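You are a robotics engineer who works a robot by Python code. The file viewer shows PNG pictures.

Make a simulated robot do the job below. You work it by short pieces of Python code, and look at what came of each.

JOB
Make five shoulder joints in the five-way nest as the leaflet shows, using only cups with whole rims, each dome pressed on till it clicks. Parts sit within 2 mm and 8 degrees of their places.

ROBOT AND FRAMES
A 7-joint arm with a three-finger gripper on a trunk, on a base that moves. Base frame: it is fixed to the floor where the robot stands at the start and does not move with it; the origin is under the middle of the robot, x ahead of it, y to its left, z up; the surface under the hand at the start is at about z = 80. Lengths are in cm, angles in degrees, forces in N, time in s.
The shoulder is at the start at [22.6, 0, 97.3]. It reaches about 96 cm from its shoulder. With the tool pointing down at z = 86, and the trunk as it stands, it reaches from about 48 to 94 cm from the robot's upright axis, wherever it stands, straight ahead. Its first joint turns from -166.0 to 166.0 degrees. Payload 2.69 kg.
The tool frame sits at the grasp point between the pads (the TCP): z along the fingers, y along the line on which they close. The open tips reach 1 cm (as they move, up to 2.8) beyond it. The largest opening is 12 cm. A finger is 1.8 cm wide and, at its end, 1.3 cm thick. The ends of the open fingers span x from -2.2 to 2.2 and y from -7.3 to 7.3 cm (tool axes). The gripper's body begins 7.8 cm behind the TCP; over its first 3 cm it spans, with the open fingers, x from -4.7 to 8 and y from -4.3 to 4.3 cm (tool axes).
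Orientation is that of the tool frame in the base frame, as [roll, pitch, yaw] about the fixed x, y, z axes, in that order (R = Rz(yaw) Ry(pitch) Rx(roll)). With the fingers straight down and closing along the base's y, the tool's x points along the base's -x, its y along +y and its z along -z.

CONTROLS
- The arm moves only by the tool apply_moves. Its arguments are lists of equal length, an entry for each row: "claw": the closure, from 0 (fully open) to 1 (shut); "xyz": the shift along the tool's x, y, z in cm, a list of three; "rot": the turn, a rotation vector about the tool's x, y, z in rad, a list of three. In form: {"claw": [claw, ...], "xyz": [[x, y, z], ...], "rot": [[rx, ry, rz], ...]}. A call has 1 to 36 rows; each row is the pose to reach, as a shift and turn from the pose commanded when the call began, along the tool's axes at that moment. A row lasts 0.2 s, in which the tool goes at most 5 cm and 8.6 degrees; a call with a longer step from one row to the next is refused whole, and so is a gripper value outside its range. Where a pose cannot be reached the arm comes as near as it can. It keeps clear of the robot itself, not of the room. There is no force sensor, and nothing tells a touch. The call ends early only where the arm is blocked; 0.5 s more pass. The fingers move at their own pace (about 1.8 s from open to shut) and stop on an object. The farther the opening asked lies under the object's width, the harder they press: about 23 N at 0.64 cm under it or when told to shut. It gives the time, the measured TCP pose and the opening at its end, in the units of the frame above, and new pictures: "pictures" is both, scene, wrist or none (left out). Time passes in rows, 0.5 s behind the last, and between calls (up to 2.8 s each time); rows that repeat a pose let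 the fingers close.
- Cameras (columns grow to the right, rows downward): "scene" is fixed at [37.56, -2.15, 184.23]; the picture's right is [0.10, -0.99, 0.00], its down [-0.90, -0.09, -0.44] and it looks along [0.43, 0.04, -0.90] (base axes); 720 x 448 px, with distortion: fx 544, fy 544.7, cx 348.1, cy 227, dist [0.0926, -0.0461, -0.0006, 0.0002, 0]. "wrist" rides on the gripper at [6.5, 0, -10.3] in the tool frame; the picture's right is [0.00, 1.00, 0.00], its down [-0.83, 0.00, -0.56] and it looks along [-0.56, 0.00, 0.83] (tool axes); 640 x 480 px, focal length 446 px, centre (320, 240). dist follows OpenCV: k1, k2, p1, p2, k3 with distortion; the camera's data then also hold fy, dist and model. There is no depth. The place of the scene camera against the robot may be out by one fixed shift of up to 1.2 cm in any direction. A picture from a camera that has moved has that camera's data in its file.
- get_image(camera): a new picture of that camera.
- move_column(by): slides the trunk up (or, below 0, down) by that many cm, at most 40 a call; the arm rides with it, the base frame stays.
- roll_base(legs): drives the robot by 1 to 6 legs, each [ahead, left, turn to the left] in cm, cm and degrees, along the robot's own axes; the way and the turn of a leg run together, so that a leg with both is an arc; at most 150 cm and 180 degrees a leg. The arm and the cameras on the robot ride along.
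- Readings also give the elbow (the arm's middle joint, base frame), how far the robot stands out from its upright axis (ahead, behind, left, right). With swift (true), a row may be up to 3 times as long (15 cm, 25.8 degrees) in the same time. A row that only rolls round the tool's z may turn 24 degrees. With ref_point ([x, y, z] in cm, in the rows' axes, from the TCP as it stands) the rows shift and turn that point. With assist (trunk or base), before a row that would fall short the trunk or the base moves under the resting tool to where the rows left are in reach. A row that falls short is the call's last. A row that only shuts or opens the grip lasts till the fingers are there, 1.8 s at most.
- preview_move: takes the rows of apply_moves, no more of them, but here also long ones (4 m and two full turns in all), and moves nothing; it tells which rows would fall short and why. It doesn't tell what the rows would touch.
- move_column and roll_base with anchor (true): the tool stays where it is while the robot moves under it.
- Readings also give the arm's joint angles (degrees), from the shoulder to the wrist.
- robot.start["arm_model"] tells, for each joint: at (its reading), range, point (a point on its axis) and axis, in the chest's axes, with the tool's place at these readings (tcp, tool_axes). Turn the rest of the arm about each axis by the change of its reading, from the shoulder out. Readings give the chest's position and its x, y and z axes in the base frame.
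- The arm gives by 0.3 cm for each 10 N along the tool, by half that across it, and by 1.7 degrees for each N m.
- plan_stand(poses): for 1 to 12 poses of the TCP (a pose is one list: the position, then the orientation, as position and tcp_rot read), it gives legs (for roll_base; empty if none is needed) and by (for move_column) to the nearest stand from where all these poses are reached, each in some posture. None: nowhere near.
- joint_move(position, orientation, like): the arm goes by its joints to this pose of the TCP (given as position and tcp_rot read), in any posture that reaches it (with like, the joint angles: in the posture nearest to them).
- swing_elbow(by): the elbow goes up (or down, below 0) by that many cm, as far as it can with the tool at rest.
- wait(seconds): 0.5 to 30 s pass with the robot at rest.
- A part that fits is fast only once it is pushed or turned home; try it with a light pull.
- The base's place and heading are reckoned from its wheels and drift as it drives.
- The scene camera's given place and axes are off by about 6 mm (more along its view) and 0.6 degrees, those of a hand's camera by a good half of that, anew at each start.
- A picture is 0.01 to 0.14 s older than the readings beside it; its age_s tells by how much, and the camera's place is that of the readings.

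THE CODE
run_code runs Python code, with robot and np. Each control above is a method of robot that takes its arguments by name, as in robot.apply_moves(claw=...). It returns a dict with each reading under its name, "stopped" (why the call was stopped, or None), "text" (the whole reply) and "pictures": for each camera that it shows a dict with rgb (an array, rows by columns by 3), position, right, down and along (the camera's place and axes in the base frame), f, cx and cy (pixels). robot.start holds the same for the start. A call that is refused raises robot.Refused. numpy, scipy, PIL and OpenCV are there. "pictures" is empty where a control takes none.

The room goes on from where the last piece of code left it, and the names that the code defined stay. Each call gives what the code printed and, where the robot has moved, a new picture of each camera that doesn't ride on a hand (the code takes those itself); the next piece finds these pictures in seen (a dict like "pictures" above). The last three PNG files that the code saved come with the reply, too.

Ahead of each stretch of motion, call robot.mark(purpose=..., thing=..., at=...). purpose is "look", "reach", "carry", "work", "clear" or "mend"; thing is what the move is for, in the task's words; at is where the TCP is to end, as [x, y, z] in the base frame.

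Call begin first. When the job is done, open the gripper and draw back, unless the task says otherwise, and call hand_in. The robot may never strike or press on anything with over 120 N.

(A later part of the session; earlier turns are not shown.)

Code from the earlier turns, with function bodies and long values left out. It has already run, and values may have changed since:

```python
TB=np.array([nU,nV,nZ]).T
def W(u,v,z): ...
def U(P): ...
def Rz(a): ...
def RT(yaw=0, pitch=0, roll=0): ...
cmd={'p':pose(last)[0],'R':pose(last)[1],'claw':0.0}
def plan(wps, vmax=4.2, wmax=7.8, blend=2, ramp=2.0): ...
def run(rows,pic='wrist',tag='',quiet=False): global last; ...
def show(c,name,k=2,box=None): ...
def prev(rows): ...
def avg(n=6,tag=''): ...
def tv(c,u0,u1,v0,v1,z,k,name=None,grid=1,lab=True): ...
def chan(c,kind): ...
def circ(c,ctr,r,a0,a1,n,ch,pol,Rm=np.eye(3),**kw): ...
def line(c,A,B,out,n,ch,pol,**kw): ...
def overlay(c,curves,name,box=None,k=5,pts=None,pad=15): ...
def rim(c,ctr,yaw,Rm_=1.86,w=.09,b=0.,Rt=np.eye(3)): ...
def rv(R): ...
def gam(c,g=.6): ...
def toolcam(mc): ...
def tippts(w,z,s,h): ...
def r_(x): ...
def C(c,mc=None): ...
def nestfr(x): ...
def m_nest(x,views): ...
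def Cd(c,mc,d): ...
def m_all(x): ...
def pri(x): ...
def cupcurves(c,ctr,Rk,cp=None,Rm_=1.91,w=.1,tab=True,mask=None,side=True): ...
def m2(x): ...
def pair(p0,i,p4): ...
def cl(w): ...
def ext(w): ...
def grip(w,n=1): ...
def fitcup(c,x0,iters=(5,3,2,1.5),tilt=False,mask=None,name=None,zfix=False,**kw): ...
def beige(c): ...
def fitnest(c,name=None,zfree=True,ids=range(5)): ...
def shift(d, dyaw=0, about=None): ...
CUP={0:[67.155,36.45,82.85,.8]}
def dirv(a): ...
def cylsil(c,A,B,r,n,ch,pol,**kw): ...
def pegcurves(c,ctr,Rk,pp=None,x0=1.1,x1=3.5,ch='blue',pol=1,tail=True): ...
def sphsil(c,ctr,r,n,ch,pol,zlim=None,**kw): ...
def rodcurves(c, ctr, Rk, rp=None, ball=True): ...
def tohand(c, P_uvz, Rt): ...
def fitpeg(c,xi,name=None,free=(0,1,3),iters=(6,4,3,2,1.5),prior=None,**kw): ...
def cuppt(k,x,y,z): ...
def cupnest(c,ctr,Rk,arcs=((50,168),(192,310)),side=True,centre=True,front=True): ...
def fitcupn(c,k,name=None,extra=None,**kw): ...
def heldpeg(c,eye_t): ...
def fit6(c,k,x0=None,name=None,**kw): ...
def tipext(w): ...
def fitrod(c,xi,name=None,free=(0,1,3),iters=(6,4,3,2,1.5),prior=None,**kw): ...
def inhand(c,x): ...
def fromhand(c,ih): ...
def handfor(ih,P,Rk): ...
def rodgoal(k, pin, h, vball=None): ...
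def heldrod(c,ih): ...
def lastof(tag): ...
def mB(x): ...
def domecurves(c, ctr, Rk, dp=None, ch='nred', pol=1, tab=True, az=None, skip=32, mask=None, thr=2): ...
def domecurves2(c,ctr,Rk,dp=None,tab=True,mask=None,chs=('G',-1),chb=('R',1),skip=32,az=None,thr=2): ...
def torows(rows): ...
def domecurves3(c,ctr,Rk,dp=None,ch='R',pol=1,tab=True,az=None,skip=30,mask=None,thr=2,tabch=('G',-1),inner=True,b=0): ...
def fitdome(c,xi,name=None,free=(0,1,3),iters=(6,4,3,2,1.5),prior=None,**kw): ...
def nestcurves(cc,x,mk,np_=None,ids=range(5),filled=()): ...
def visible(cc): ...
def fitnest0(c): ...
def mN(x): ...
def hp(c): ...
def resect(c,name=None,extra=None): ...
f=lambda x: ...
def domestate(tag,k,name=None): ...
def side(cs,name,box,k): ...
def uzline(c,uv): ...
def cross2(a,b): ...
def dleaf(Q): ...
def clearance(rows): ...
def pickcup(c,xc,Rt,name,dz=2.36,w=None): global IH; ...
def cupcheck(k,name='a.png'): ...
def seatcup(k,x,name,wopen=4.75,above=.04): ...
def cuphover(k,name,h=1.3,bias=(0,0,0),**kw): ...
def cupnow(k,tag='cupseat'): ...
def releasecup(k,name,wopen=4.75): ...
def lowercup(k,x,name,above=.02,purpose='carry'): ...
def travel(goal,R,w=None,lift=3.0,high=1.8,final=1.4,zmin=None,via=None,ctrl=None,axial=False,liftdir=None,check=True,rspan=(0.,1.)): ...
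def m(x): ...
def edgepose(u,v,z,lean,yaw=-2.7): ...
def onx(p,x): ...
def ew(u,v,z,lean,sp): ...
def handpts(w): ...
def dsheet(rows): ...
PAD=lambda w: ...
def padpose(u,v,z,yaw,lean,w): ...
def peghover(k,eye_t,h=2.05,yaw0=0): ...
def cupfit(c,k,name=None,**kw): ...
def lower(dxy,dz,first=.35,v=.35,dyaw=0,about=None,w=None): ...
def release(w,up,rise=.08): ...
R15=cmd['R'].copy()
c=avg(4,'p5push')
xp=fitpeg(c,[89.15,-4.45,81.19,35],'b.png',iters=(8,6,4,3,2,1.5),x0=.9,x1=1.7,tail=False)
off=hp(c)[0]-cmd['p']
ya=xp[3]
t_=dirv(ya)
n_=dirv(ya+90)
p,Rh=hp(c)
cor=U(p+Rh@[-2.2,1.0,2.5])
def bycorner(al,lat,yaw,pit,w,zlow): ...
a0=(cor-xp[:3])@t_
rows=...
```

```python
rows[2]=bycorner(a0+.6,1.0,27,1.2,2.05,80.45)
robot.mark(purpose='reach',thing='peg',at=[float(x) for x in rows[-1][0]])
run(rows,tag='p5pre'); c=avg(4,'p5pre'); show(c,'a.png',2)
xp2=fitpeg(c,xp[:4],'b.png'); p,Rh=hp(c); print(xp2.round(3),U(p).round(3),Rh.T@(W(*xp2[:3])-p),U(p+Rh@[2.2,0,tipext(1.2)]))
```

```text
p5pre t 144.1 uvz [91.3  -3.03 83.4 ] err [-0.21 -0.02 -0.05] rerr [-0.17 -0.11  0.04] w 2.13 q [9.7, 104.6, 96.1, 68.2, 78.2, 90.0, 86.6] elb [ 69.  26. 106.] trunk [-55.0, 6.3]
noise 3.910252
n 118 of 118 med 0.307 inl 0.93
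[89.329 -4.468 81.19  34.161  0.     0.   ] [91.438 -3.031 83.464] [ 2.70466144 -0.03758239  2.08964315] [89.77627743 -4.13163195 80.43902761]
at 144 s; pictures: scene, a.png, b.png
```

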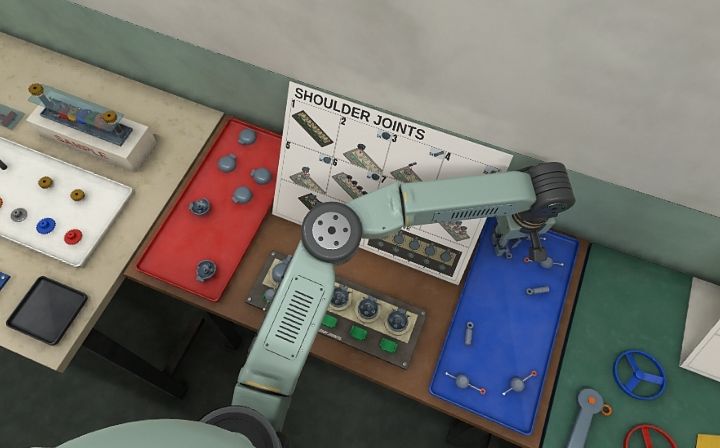

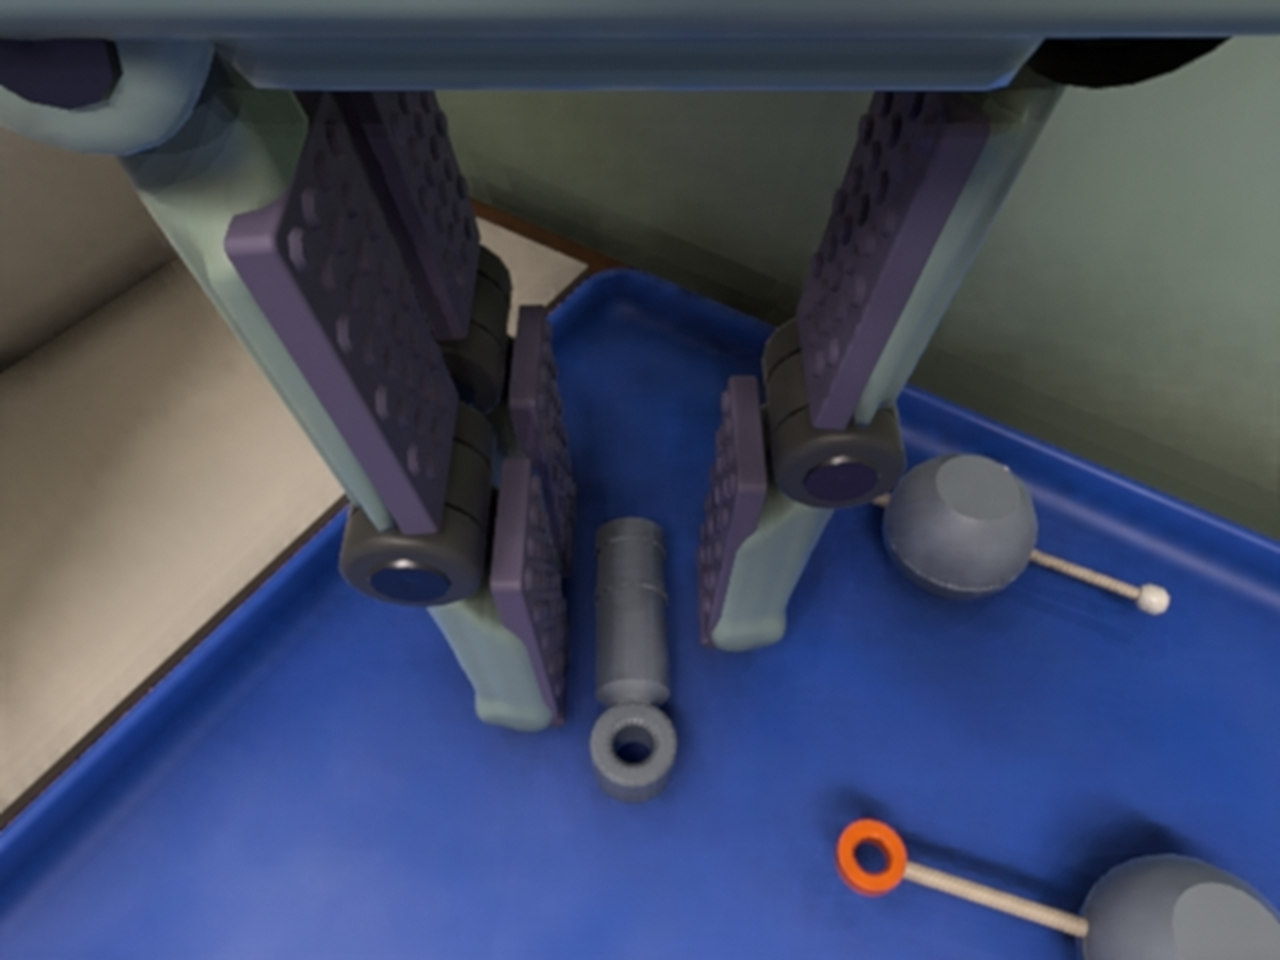

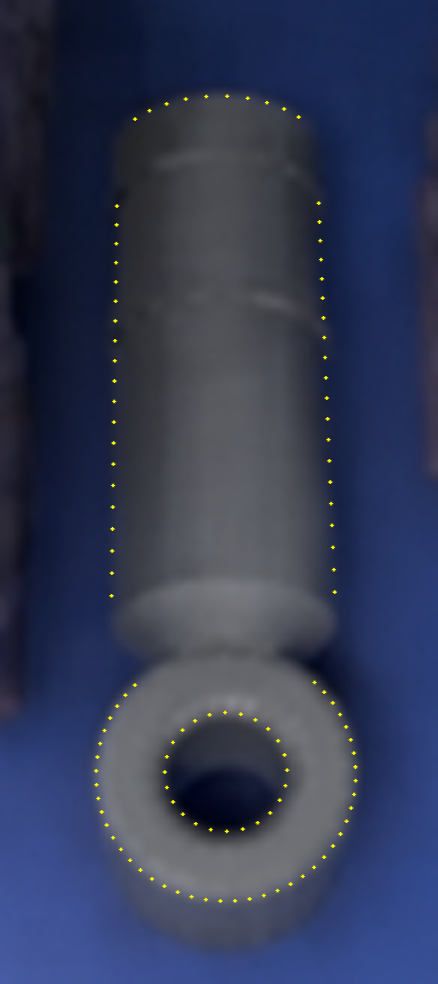

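```python
pp,RR=shift([*(dirv(ya)[:2]*.12),-.07])
run([(pp,RR,cl(1.7)),(pp,RR,cl(.3)),(pp,RR,cl(.3))],tag='p5grip'); c=avg(4,'p5grip'); show(c,'a.png',2)
xp4=fitpeg(c,xp2[:4],'b.png'); p,Rh=hp(c); eye_t=Rh.T@(W(*xp4[:3])-p); print(xp4,U(p),eye_t)
k=2
def peghover(k,eye_t,h=2.05,yaw0=0,pit=0):
    Rh=RT(yaw0+CUP[k][3]*.5,pit); return W(*cuppt(k,.2,0,h))-Rh@eye_t,Rh
g,Rg=peghover(k,eye_t,pit=4)
rows=travel(g,Rg,lift=3.0,ctrl=(68,-10),liftdir=TB@np.array([-.15,-.12,1.]),check=False,final=1.0); print(dsheet(rows)); print([U(r[0]).round(1).tolist() for r in rows])
```

```text
p5grip t 145.0 uvz [91.4  -2.98 83.32] err [-0.2  -0.03 -0.06] rerr [-0.17 -0.11  0.04] w 1.2 q [9.7, 104.5, 96.1, 68.1, 78.3, 89.9, 86.7] elb [ 69.  26. 106.] trunk [-55.0, 6.3]
noise 3.3877056
n 93 of 118 med 0.295 inl 0.84
[89.28690852 -4.47806527 81.19       34.91941489  0.          0.        ] [91.47463856 -2.95444592 83.3685431 ] [ 2.81071683 -0.06562495  1.98725765]
16 every row is in reach {'leaf': (1.0, 0), 'wall': (3.1, 0), 'wrist-leaf': (1.7, 0), 'arm-leaf': (2.9, 0), 'low': (80.8, 0), 'reach': (63.9, 1)}
[1.26, 1.36, 1.62, 2.91, 4.49, 4.5, 5.5, 7.09, 8.4, 9.18, 9.57, 9.7, 9.56, 9.19, 8.84, 8.69]
[[91.5, -3.0, 83.8], [91.3, -3.2, 85.1], [89.8, -3.6, 87.0], [86.6, -4.1, 88.4], [82.7, -4.1, 89.0], [78.8, -3.0, 89.0], [75.5, -0.7, 89.0], [73.1, 2.5, 89.0], [71.5, 6.2, 89.0], [70.6, 10.2, 89.0], [70.1, 14.2, 89.0], [69.9, 18.2, 88.9], [69.8, 21.4, 88.7], [69.9, 23.3, 88.0], [69.9, 24.1, 87.4], [69.9, 24.1, 87.1]]
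at 145 s; pictures: scene, a.png, b.png
```

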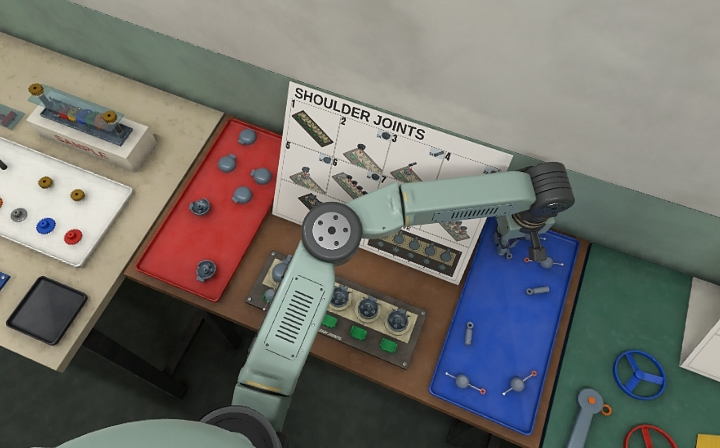

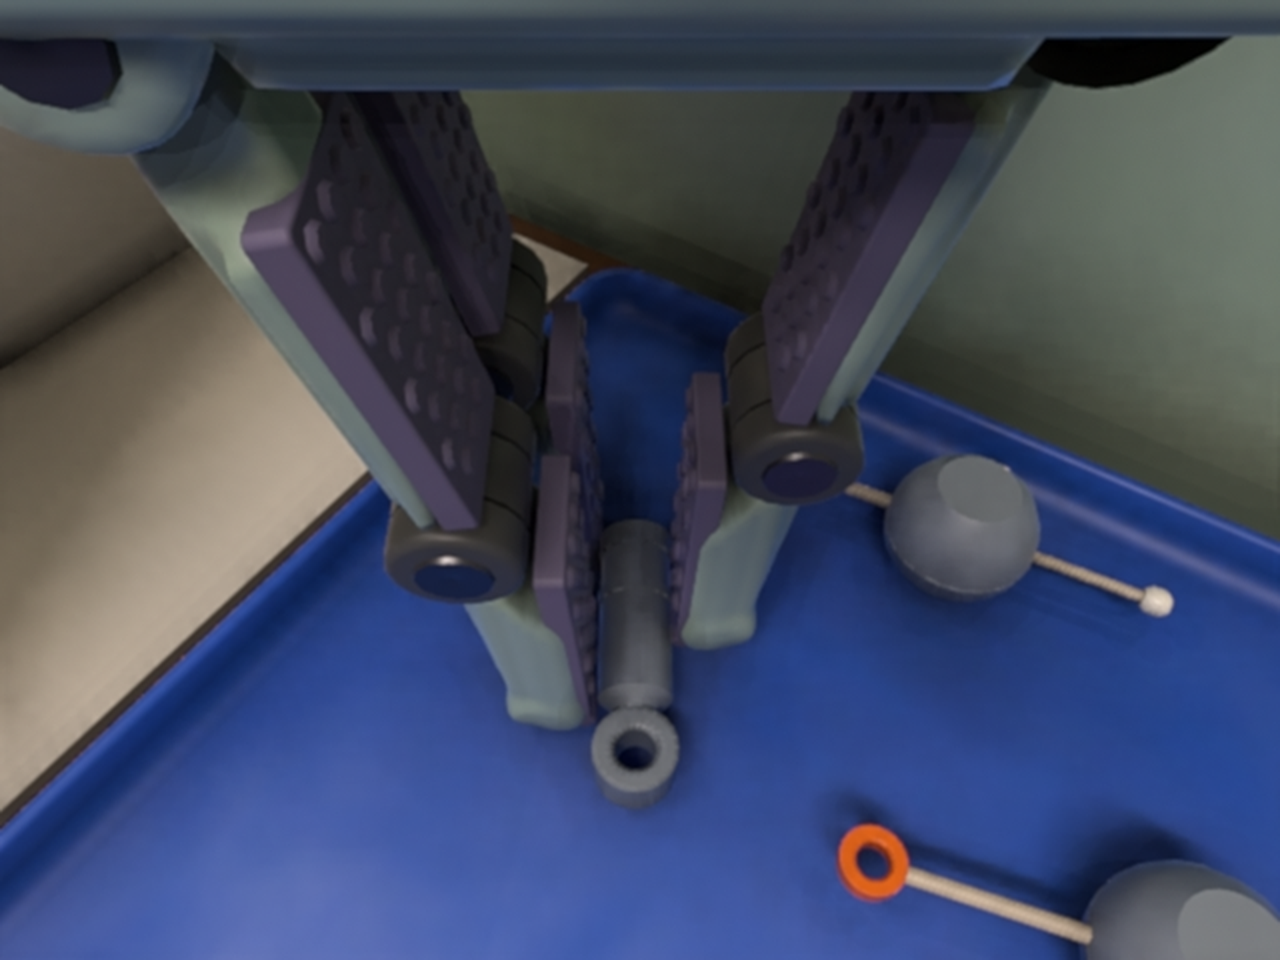

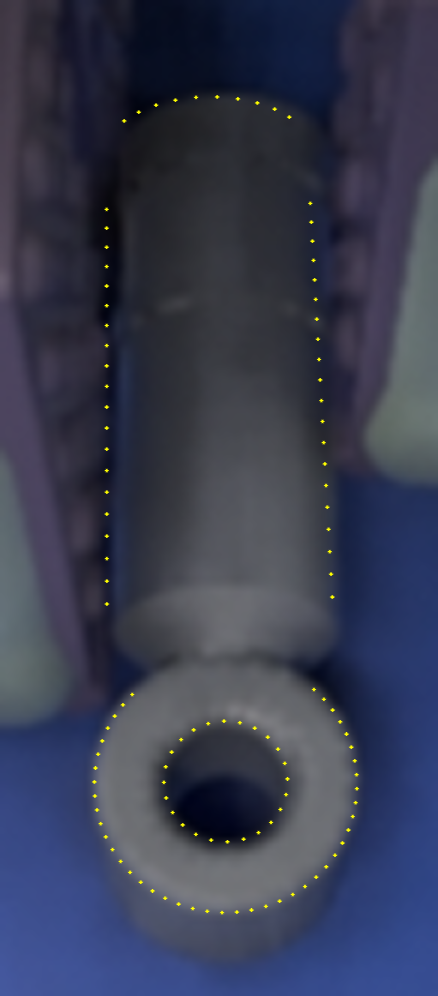

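```python
robot.mark(purpose='carry',thing='peg',at=[float(x) for x in g+[0,0,-1.05]])
run(rows,tag='p5hov2'); c=avg(4,'p5hov2'); show(c,'a.png',2)
def pegcheck(c,k,eye_t,arcs=((50,168),(192,310)),**kw):
    resect(c); xc=cupfit(c,k,arcs=arcs,**kw); e,yw=heldpeg(c,eye_t); pin=xc[:3]+Rz(xc[3])@[.201,0,0]
    print('eye',e.round(3),round(yw,2),'pin-eye',(pin-e).round(3)); overlay(c,cupfit.curves+heldpeg.curves,'b.png'); return xc,pin-e
xc,dd=pegcheck(c,k,eye_t)
```

```text
p5hov2 t 148.7 uvz [69.98 24.15 86.94] err [ 0.05  0.04 -0.13] rerr [-0.2   0.3  -0.16] w 1.2 q [-48.8, 99.3, 71.2, 130.0, 74.1, 96.4, 113.9] elb [ 52.  56. 104.] trunk [-55.0, 6.3]
noise 1.9869343
n 203 of 548 med 0.142 inl 0.9
resect [ 0.037  0.047 -0.024 -0.027  0.021 -0.025] sd [0.004 0.002 0.003 0.018 0.036 0.011]
n 106 of 108 med 0.12 inl 0.99
cup [67.127 24.022 -0.863] vs stored [ 0.065 -0.046  0.034]
n 54 of 68 med 0.184 inl 0.85
eye moved in hand [-0.001  0.     0.   ]
eye [67.314 24.085 84.778] -0.58 pin-eye [ 0.015 -0.066 -1.938]
at 149 s; pictures: scene, a.png, b.png
```

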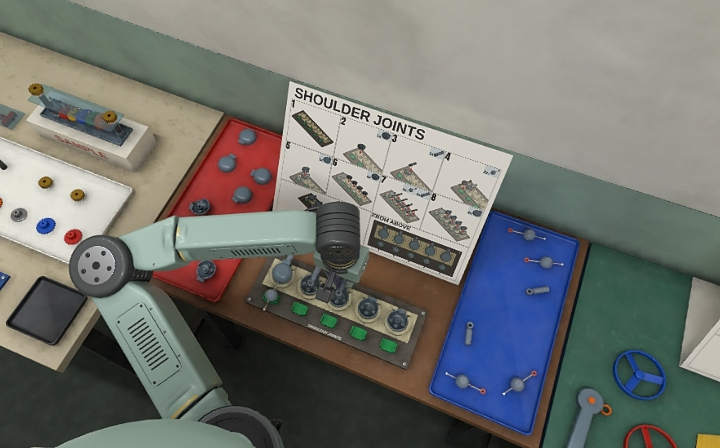

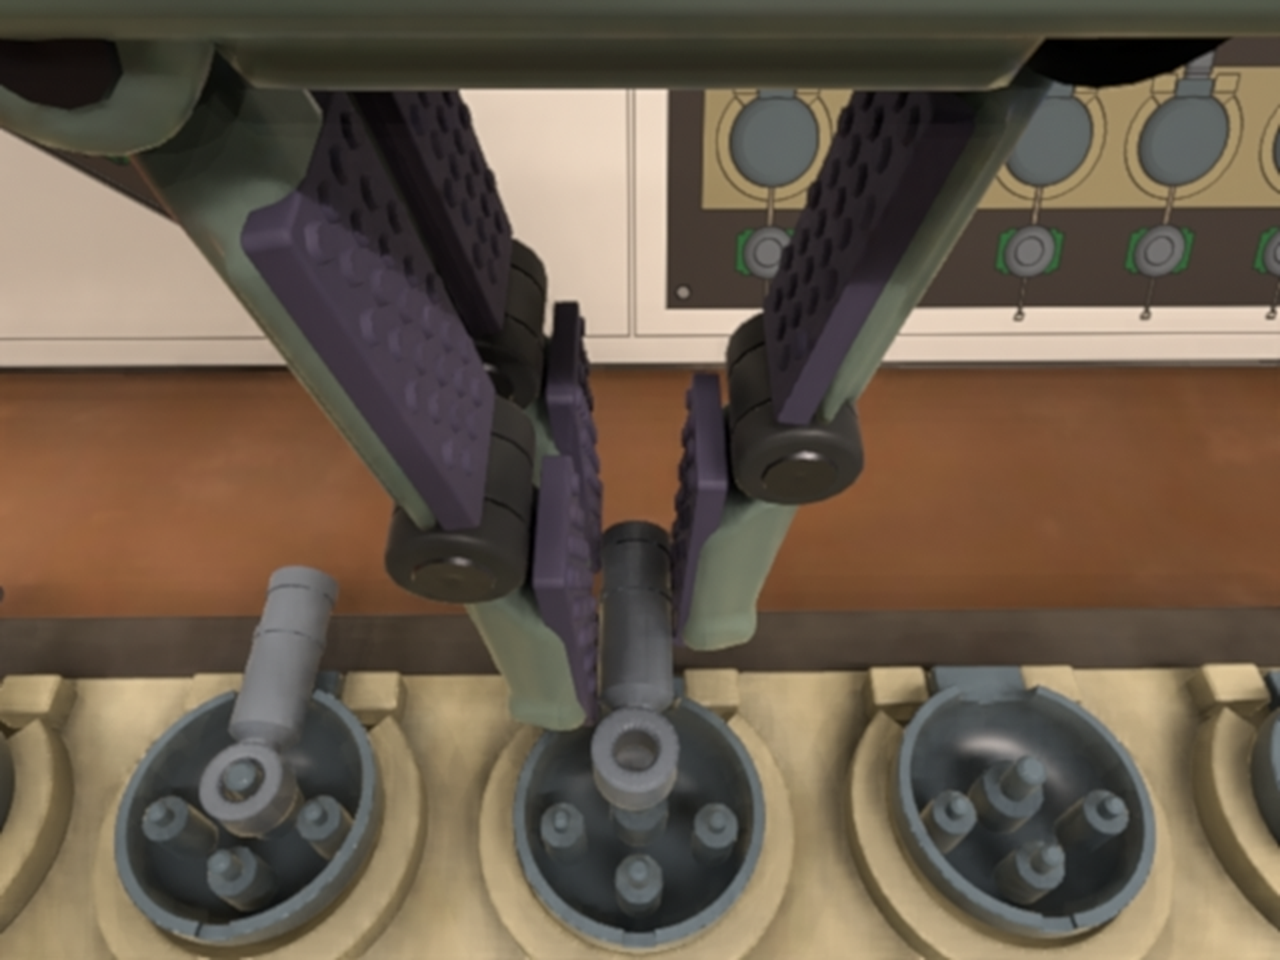

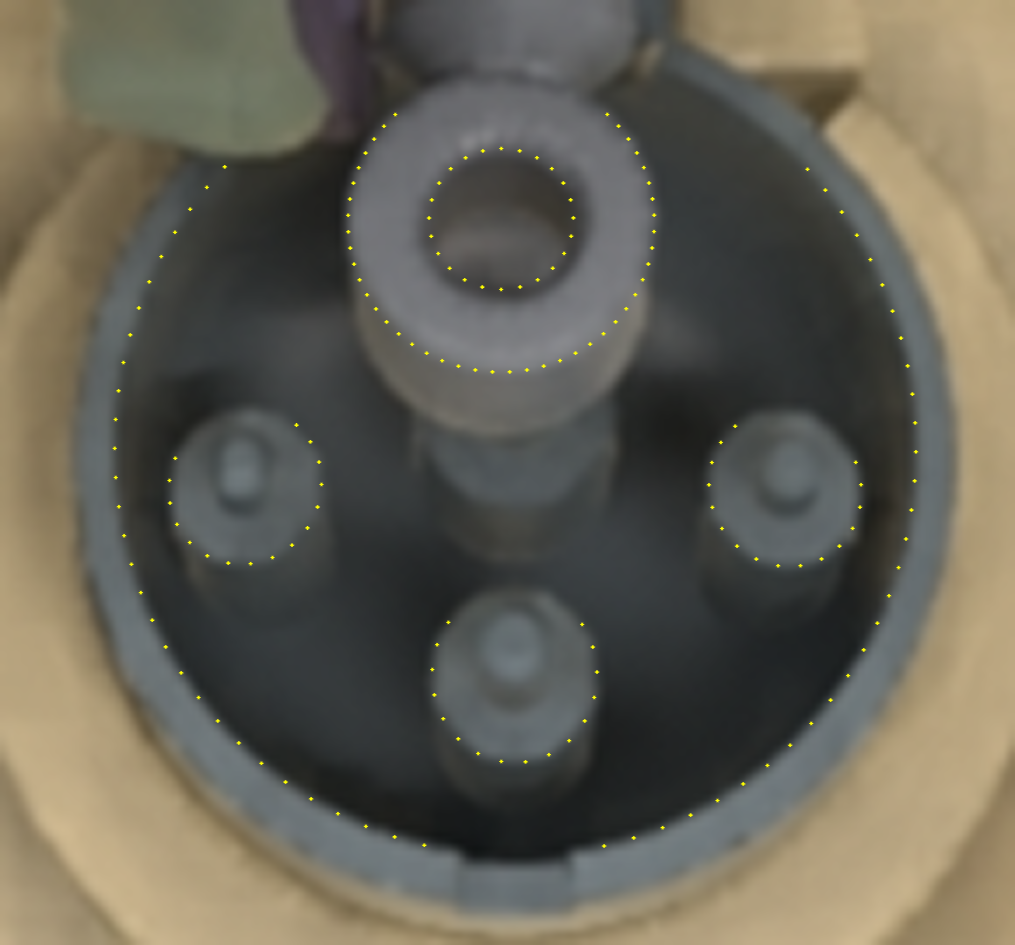

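```python
CUP[k]=list(xc); print('hp-cmd',U(hp(c)[0]-cmd['p']).round(3))
rows=lower(dd[:2]*.8,dd[2]+.96)
run(rows,tag='p5set'); c=avg(4,'p5set'); show(c,'a.png',2)
xc,dd=pegcheck(c,k,eye_t,arcs=((80,168),(192,290))); print('hp-cmd',U(hp(c)[0]-cmd['p']).round(3))
```

```text
hp-cmd [ 0.057  0.019 -0.118]
p5set t 149.7 uvz [69.98 23.99 86.16] err [ 0.04 -0.07  0.07] rerr [-0.2   0.3  -0.16] w 1.2 q [-48.8, 98.7, 72.4, 130.7, 75.2, 95.7, 113.5] elb [ 52.  56. 104.] trunk [-55.0, 6.3]
noise 1.5650828
n 155 of 300 med 0.166 inl 0.92
resect [-0.015 -0.001 -0.012 -0.14  -0.183 -0.075] sd [0.006 0.003 0.004 0.037 0.066 0.017]
n 108 of 108 med 0.165 inl 0.95
cup [67.092 24.029 -0.817] vs stored [-0.035  0.006  0.046]
n 59 of 68 med 0.201 inl 0.83
eye moved in hand [0.002 0.    0.   ]
eye [67.254 23.999 83.907] -0.6 pin-eye [ 0.039  0.027 -1.067]
hp-cmd [-0.018 -0.01  -0.01 ]
at 150 s; pictures: scene, a.png, b.png
```

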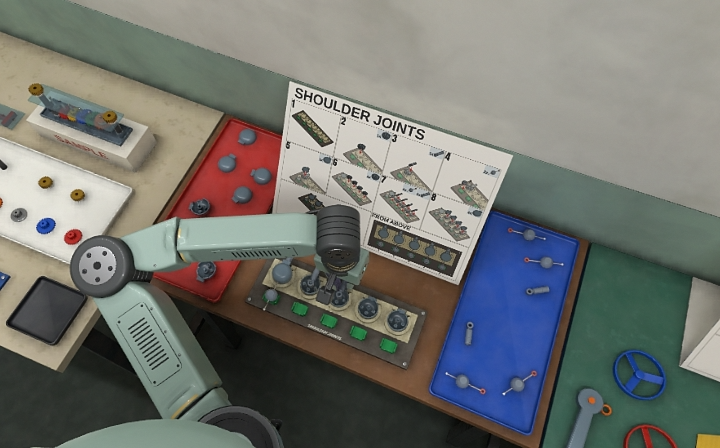

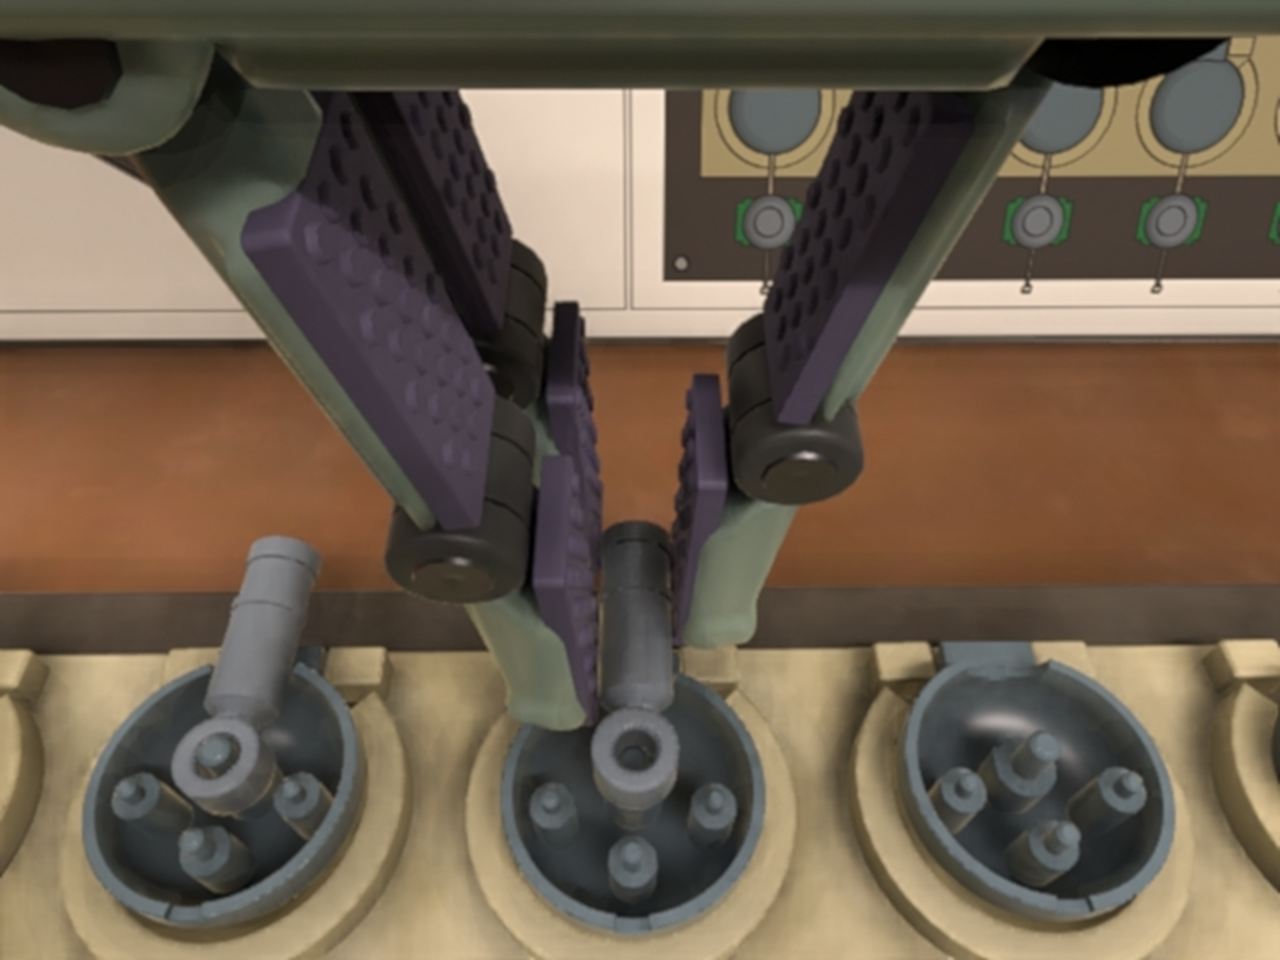

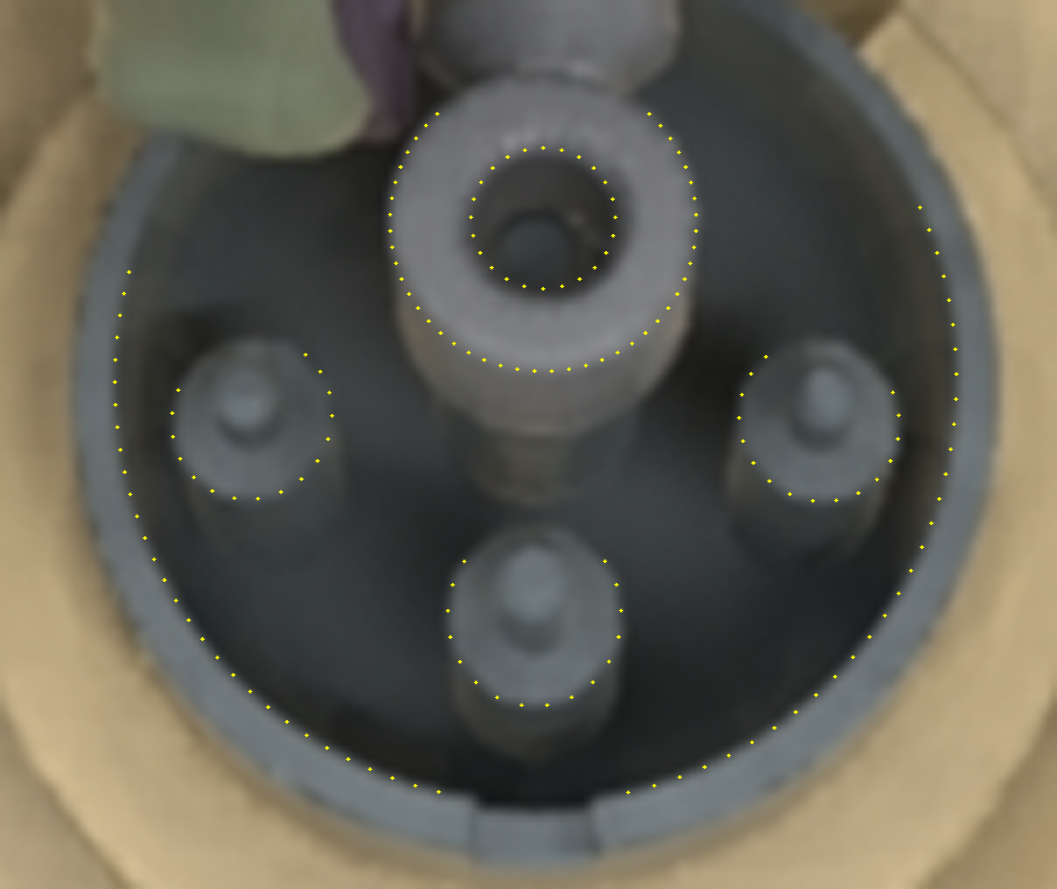

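```python
rows=release(1.7,2.2,rise=-.08); rows[0]=(rows[0][0],rows[0][1],cmd['claw']); rows.insert(1,rows[1])
robot.mark(purpose='clear',thing='peg',at=[float(x) for x in rows[-1][0]])
run(rows,tag='p5rel'); c=avg(4,'p5rel'); show(c,'a.png',2)
resect(c); xc=cupfit(c,k,arcs=((80,168),(192,290)))
xq=fitpeg(c,[*cuppt(k,.2,0,.435),0],'b.png',free=(0,1,2,3)); print(xq-np.r_[cuppt(k,.2,0,0),0,0,0])
for t in ('p3pre3','p3down','p3grip'):
    print(fitpeg(lastof(t),[83.4,-10.12,81.19,-57.9],x0=.9,x1=2.2,tail=False).round(2))
```

```text
p5rel t 151.4 uvz [69.76 24.12 88.15] err [-0.18  0.06 -0.06] rerr [-0.2   0.3  -0.16] w 1.77 q [-48.7, 100.1, 69.4, 129.3, 72.4, 97.3, 114.0] elb [ 52.  56. 105.] trunk [-55.0, 6.3]
noise 3.319852
n 210 of 548 med 0.143 inl 0.94
resect [ 0.042  0.047  0.067  0.044 -0.042 -0.024] sd [0.006 0.003 0.003 0.02  0.043 0.011]
n 108 of 108 med 0.077 inl 0.99
cup [67.134 24.021 -0.374] vs stored [ 0.006 -0.002  0.489]
n 54 of 118 med 0.124 inl 0.87
[ 0.04001045 -0.00294238  0.31880198  1.36594774  0.          0.        ]
n 108 of 108 med 0.183 inl 0.86
[ 83.35 -10.19  81.19 -57.81   0.     0.  ]
n 108 of 108 med 0.201 inl 0.83
[ 83.35 -10.19  81.19 -57.79   0.     0.  ]
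n 108 of 108 med 0.19 inl 0.86
[ 83.36 -10.21  81.19 -57.84   0.     0.  ]
at 151 s; pictures: scene, a.png, b.png
```

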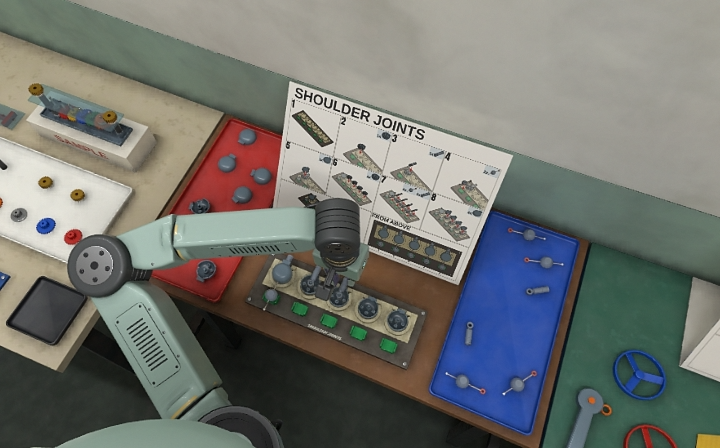

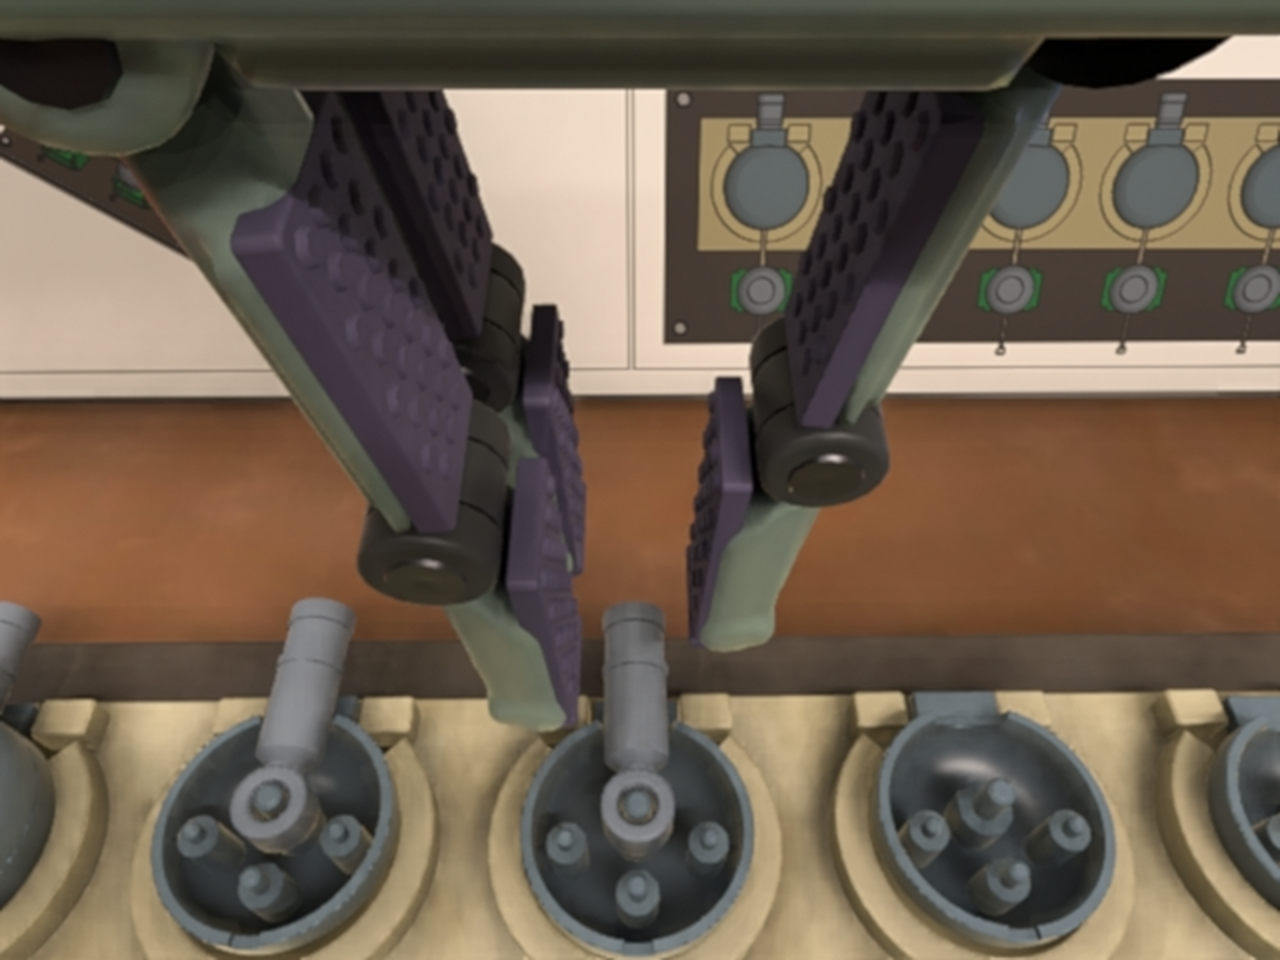

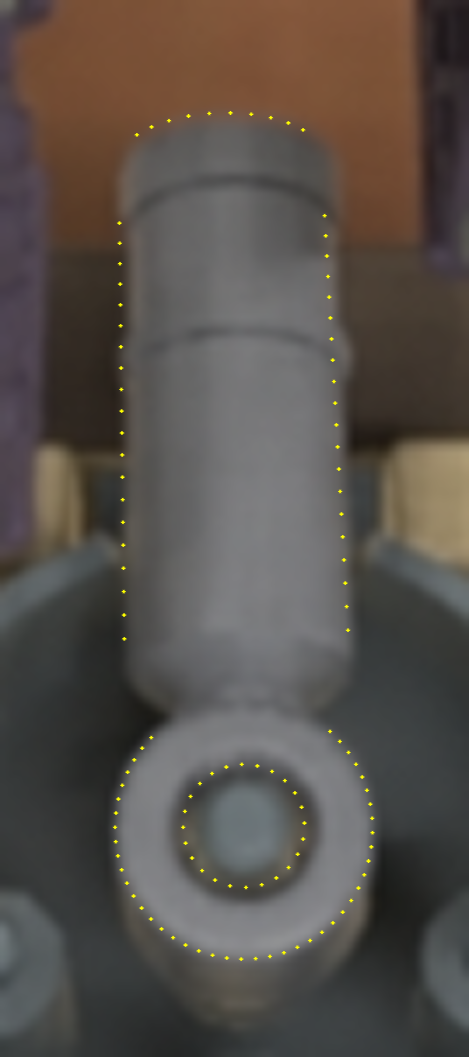

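```python
CUP[k]=list(xc)
xp=np.array([83.35,-10.2,81.19,-57.8]); P=xp[:3]+2.85*dirv(xp[3]); P[2]=86.0
g=W(*P); Rg=RT(xp[3])
rows=travel(g,Rg,w=2.1,lift=.6,ctrl=(71,-6),check=False,final=1.2,zmin=88.8,rspan=(.25,1)); print(dsheet(rows)); print([U(r[0]).round(1).tolist() for r in rows])
print(prev(rows+[(g-[0,0,2.75],Rg,cl(2.1))]))
print([j['range'] for j in robot.start['arm_model']['joints']] if 'joints' in robot.start['arm_model'] else robot.start['arm_model'])
```

```text
16 every row is in reach {'leaf': (6.0, 7), 'wall': (8.5, 15), 'wrist-leaf': (12.1, 15), 'arm-leaf': (11.1, 15), 'low': (82.9, 15), 'reach': (64.3, 14)}
[9.31, 9.54, 9.52, 9.17, 8.58, 7.76, 6.71, 6.06, 7.24, 8.38, 9.24, 10.08, 10.48, 9.82, 9.36, 9.27]
[[70.0, 23.6, 88.5], [70.1, 21.4, 89.2], [70.4, 17.6, 89.7], [70.8, 13.7, 89.8], [71.5, 9.8, 89.8], [72.3, 5.9, 89.8], [73.4, 2.3, 89.8], [74.7, -1.1, 89.8], [76.3, -4.1, 89.8], [78.0, -6.8, 89.8], [80.0, -9.0, 89.8], [82.1, -10.8, 89.7], [83.8, -12.0, 88.8], [84.6, -12.5, 87.3], [84.9, -12.6, 86.3], [84.9, -12.6, 86.0]]
every row is in reach
{'at': [3.28, 112.1, 58.03, 112.11, 55.83, 108.2, 52.61], 'range': [[-164.0, 164.0], [-66.0, 124.0], [-147.0, 147.0], [2.0, 147.0], [-164.0, 164.0], [-115.0, 115.0], [-172.0, 172.0]], 'point': [[10.0, 0.0, 10.0], [10.0, 0.0, 0.0], [19.99, -0.57, 4.06], [42.43, -4.85, 15.27], [38.47, -14.83, 20.76], [24.34, -33.29, 28.42], [24.34, -33.29, 21.42]], 'axis': [[0.0, 0.0, -1.0], [-0.0572, -0.9984, 0.0], [0.925, -0.053, 0.3762], [0.2884, -0.5469, -0.786], [-0.5773, -0.7542, 0.3129], [0.794, -0.6079, -0.0003], [-0.0006, -0.0003, -1.0]], 'slides': [False, False, False, False, False, False, False], 'tcp': [24.33, -33.29, 4.88], 'tool_axes': [[-1.0, 0.0008, 0.0006], [0.0008, 1.0, -0.0003], [-0.0006, -0.0003, -1.0]]}
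at 151 s; pictures: scene
```

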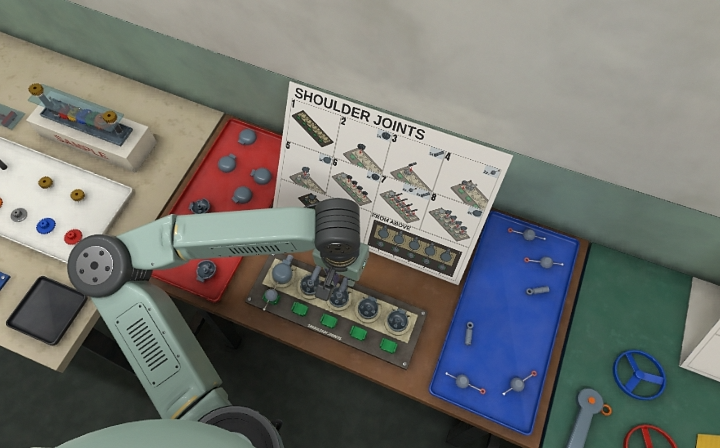

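```python
robot.mark(purpose='reach',thing='peg',at=[float(x) for x in g-[0,0,2.73]])
run(rows,tag='p4hov'); c=avg(4,'p4hov'); show(c,'a.png',2)
xp=fitpeg(c,xp[:4],'b.png'); p,Rh=hp(c); print(xp.round(3),U(p).round(3),Rh.T@(W(*xp[:3])-p))
```

```text
p4hov t 155.0 uvz [ 84.8  -12.77  85.98] err [-0.07 -0.15 -0.02] rerr [-0.28  0.06  0.3 ] w 2.11 q [19.8, 100.8, 86.4, 65.7, 81.4, 97.5, 168.1] elb [ 69.  20. 104.] trunk [-55.0, 6.3]
noise 4.3614635
n 111 of 118 med 0.218 inl 0.82
[ 83.345 -10.116  81.19  -57.773   0.      0.   ] [ 84.849 -12.685  86.008] [2.97803192 0.12375055 4.81618122]
at 155 s; pictures: scene, a.png, b.png
```

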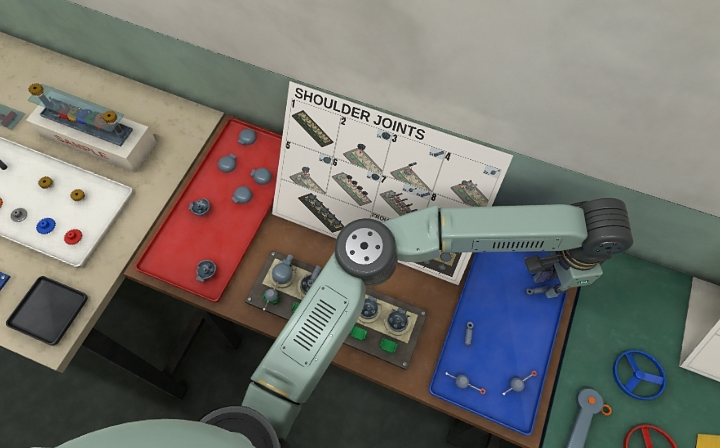

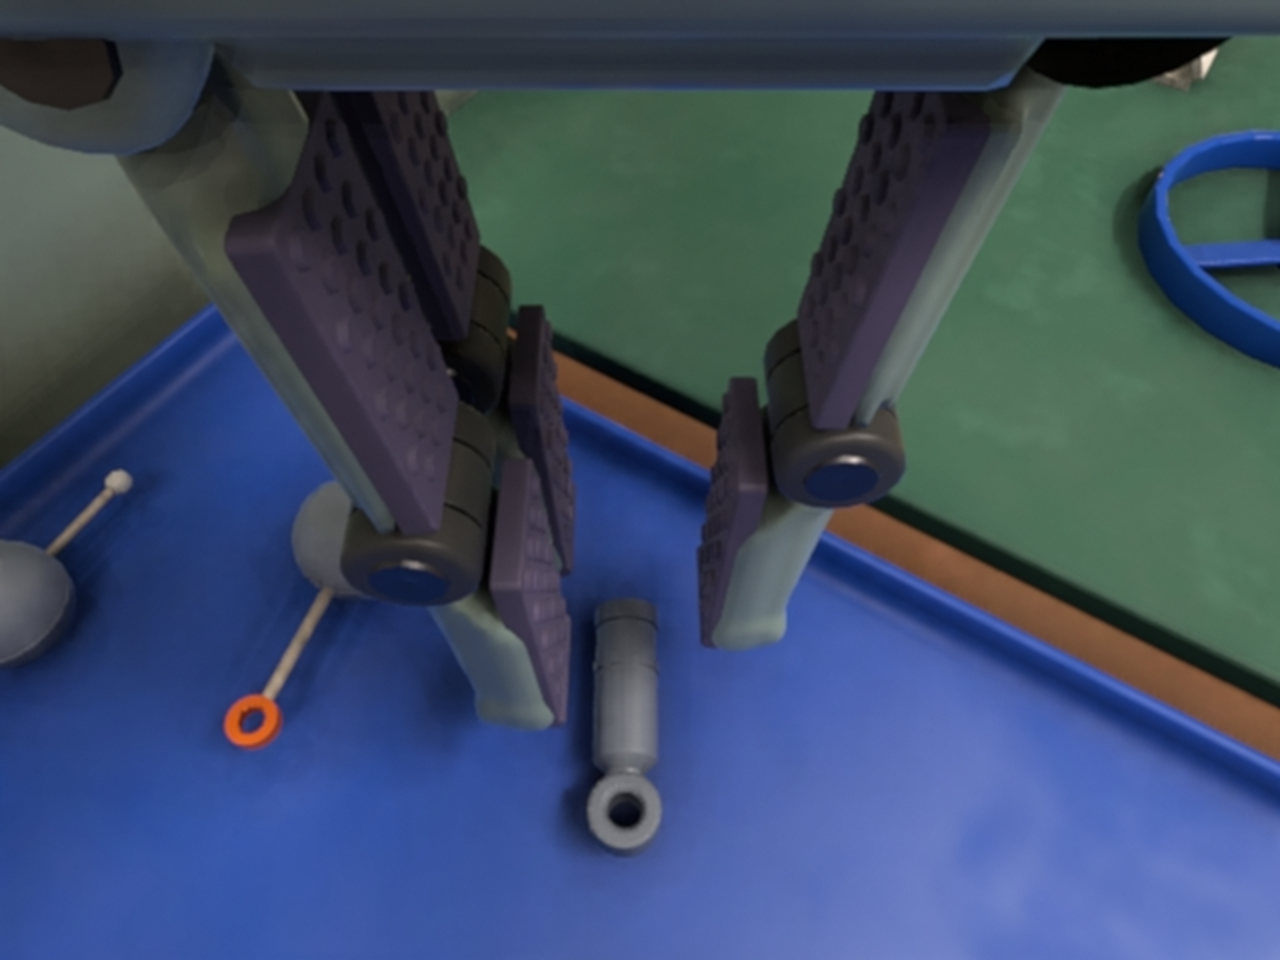

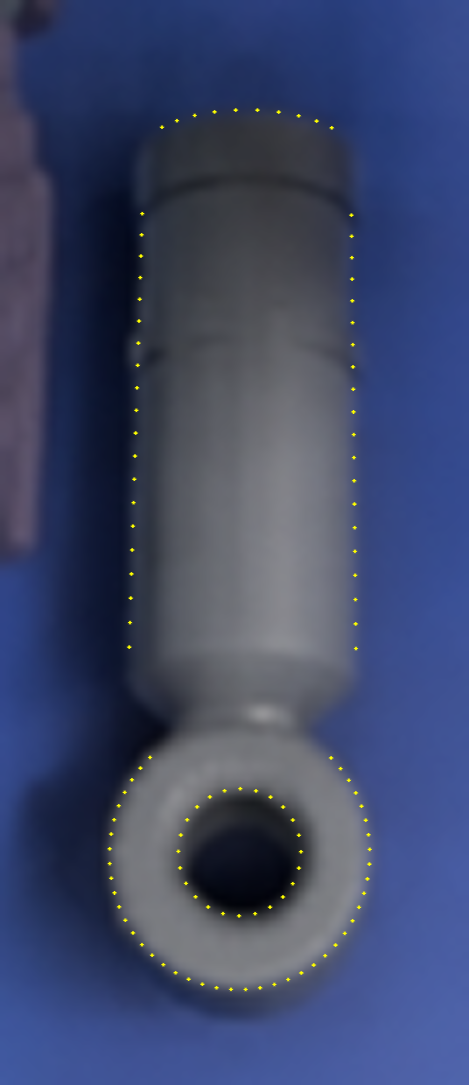

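```python
def pickpeg(c,xp,flip=0,tag=''):
    P=xp[:3]+2.87*dirv(xp[3]); P[2]=83.31; Rt=RT(xp[3]+flip); P=P+U(Rt@[0,.06,0])
    pg,Rg=tohand(c,P,Rt)
    rows=plan([(pg+[0,0,1.3],Rg,None,1.3),(pg,Rg,None,.7)],blend=1)
    rows+=[(pg,Rg,cmd['claw']),(pg-[0,0,.03],Rg,cl(.3)),(pg-[0,0,.03],Rg,cl(.3))]
    run(rows,tag=tag); return avg(4,tag)
c=pickpeg(c,xp,tag='p4grip'); show(c,'a.png',2)
xp4=fitpeg(c,xp[:4],'b.png'); p,Rh=hp(c); eye_t=Rh.T@(W(*xp4[:3])-p); print(xp4,U(p),eye_t)
k=3
g,Rg=peghover(k,eye_t)
rows=travel(g,Rg,lift=3.0,ctrl=(71,-6),final=1.0,rspan=(0,.8)); print(dsheet(rows)); print([U(r[0]).round(1).tolist() for r in rows])
```

```text
p4grip t 157.0 uvz [ 84.92 -12.42  83.29] err [-0.02  0.01  0.02] rerr [-0.15 -0.2  -0.24] w 1.21 q [18.8, 98.8, 87.7, 68.1, 82.9, 95.2, 167.8] elb [ 70.  20. 103.] trunk [-55.0, 6.3]
noise 3.642716
n 101 of 118 med 0.256 inl 0.78
[ 83.41605429 -10.13295576  81.19       -59.8445891    0.           0.        ] [ 84.92210911 -12.44848309  83.28069873] [ 2.76791343 -0.06244022  2.08222131]
15 every row is in reach {'leaf': (6.6, 7), 'wall': (8.5, 0), 'wrist-leaf': (11.3, 0), 'arm-leaf': (10.0, 0), 'low': (80.9, 0), 'reach': (64.0, 1)}
[8.39, 8.85, 10.06, 9.61, 9.56, 8.93, 7.48, 6.67, 7.42, 8.3, 8.93, 9.19, 9.01, 8.68, 8.53]
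[[84.9, -12.4, 83.7], [84.8, -12.4, 85.1], [83.7, -11.7, 87.2], [81.4, -10.2, 88.6], [79.0, -8.2, 88.9], [77.0, -5.9, 88.9], [75.2, -3.2, 88.9], [73.7, -0.1, 88.9], [72.5, 3.3, 88.9], [71.5, 7.1, 88.9], [70.8, 11.2, 88.9], [70.4, 14.8, 88.7], [70.2, 17.1, 88.0], [70.2, 17.9, 87.3], [70.2, 17.9, 87.0]]
at 157 s; pictures: scene, a.png, b.png
```

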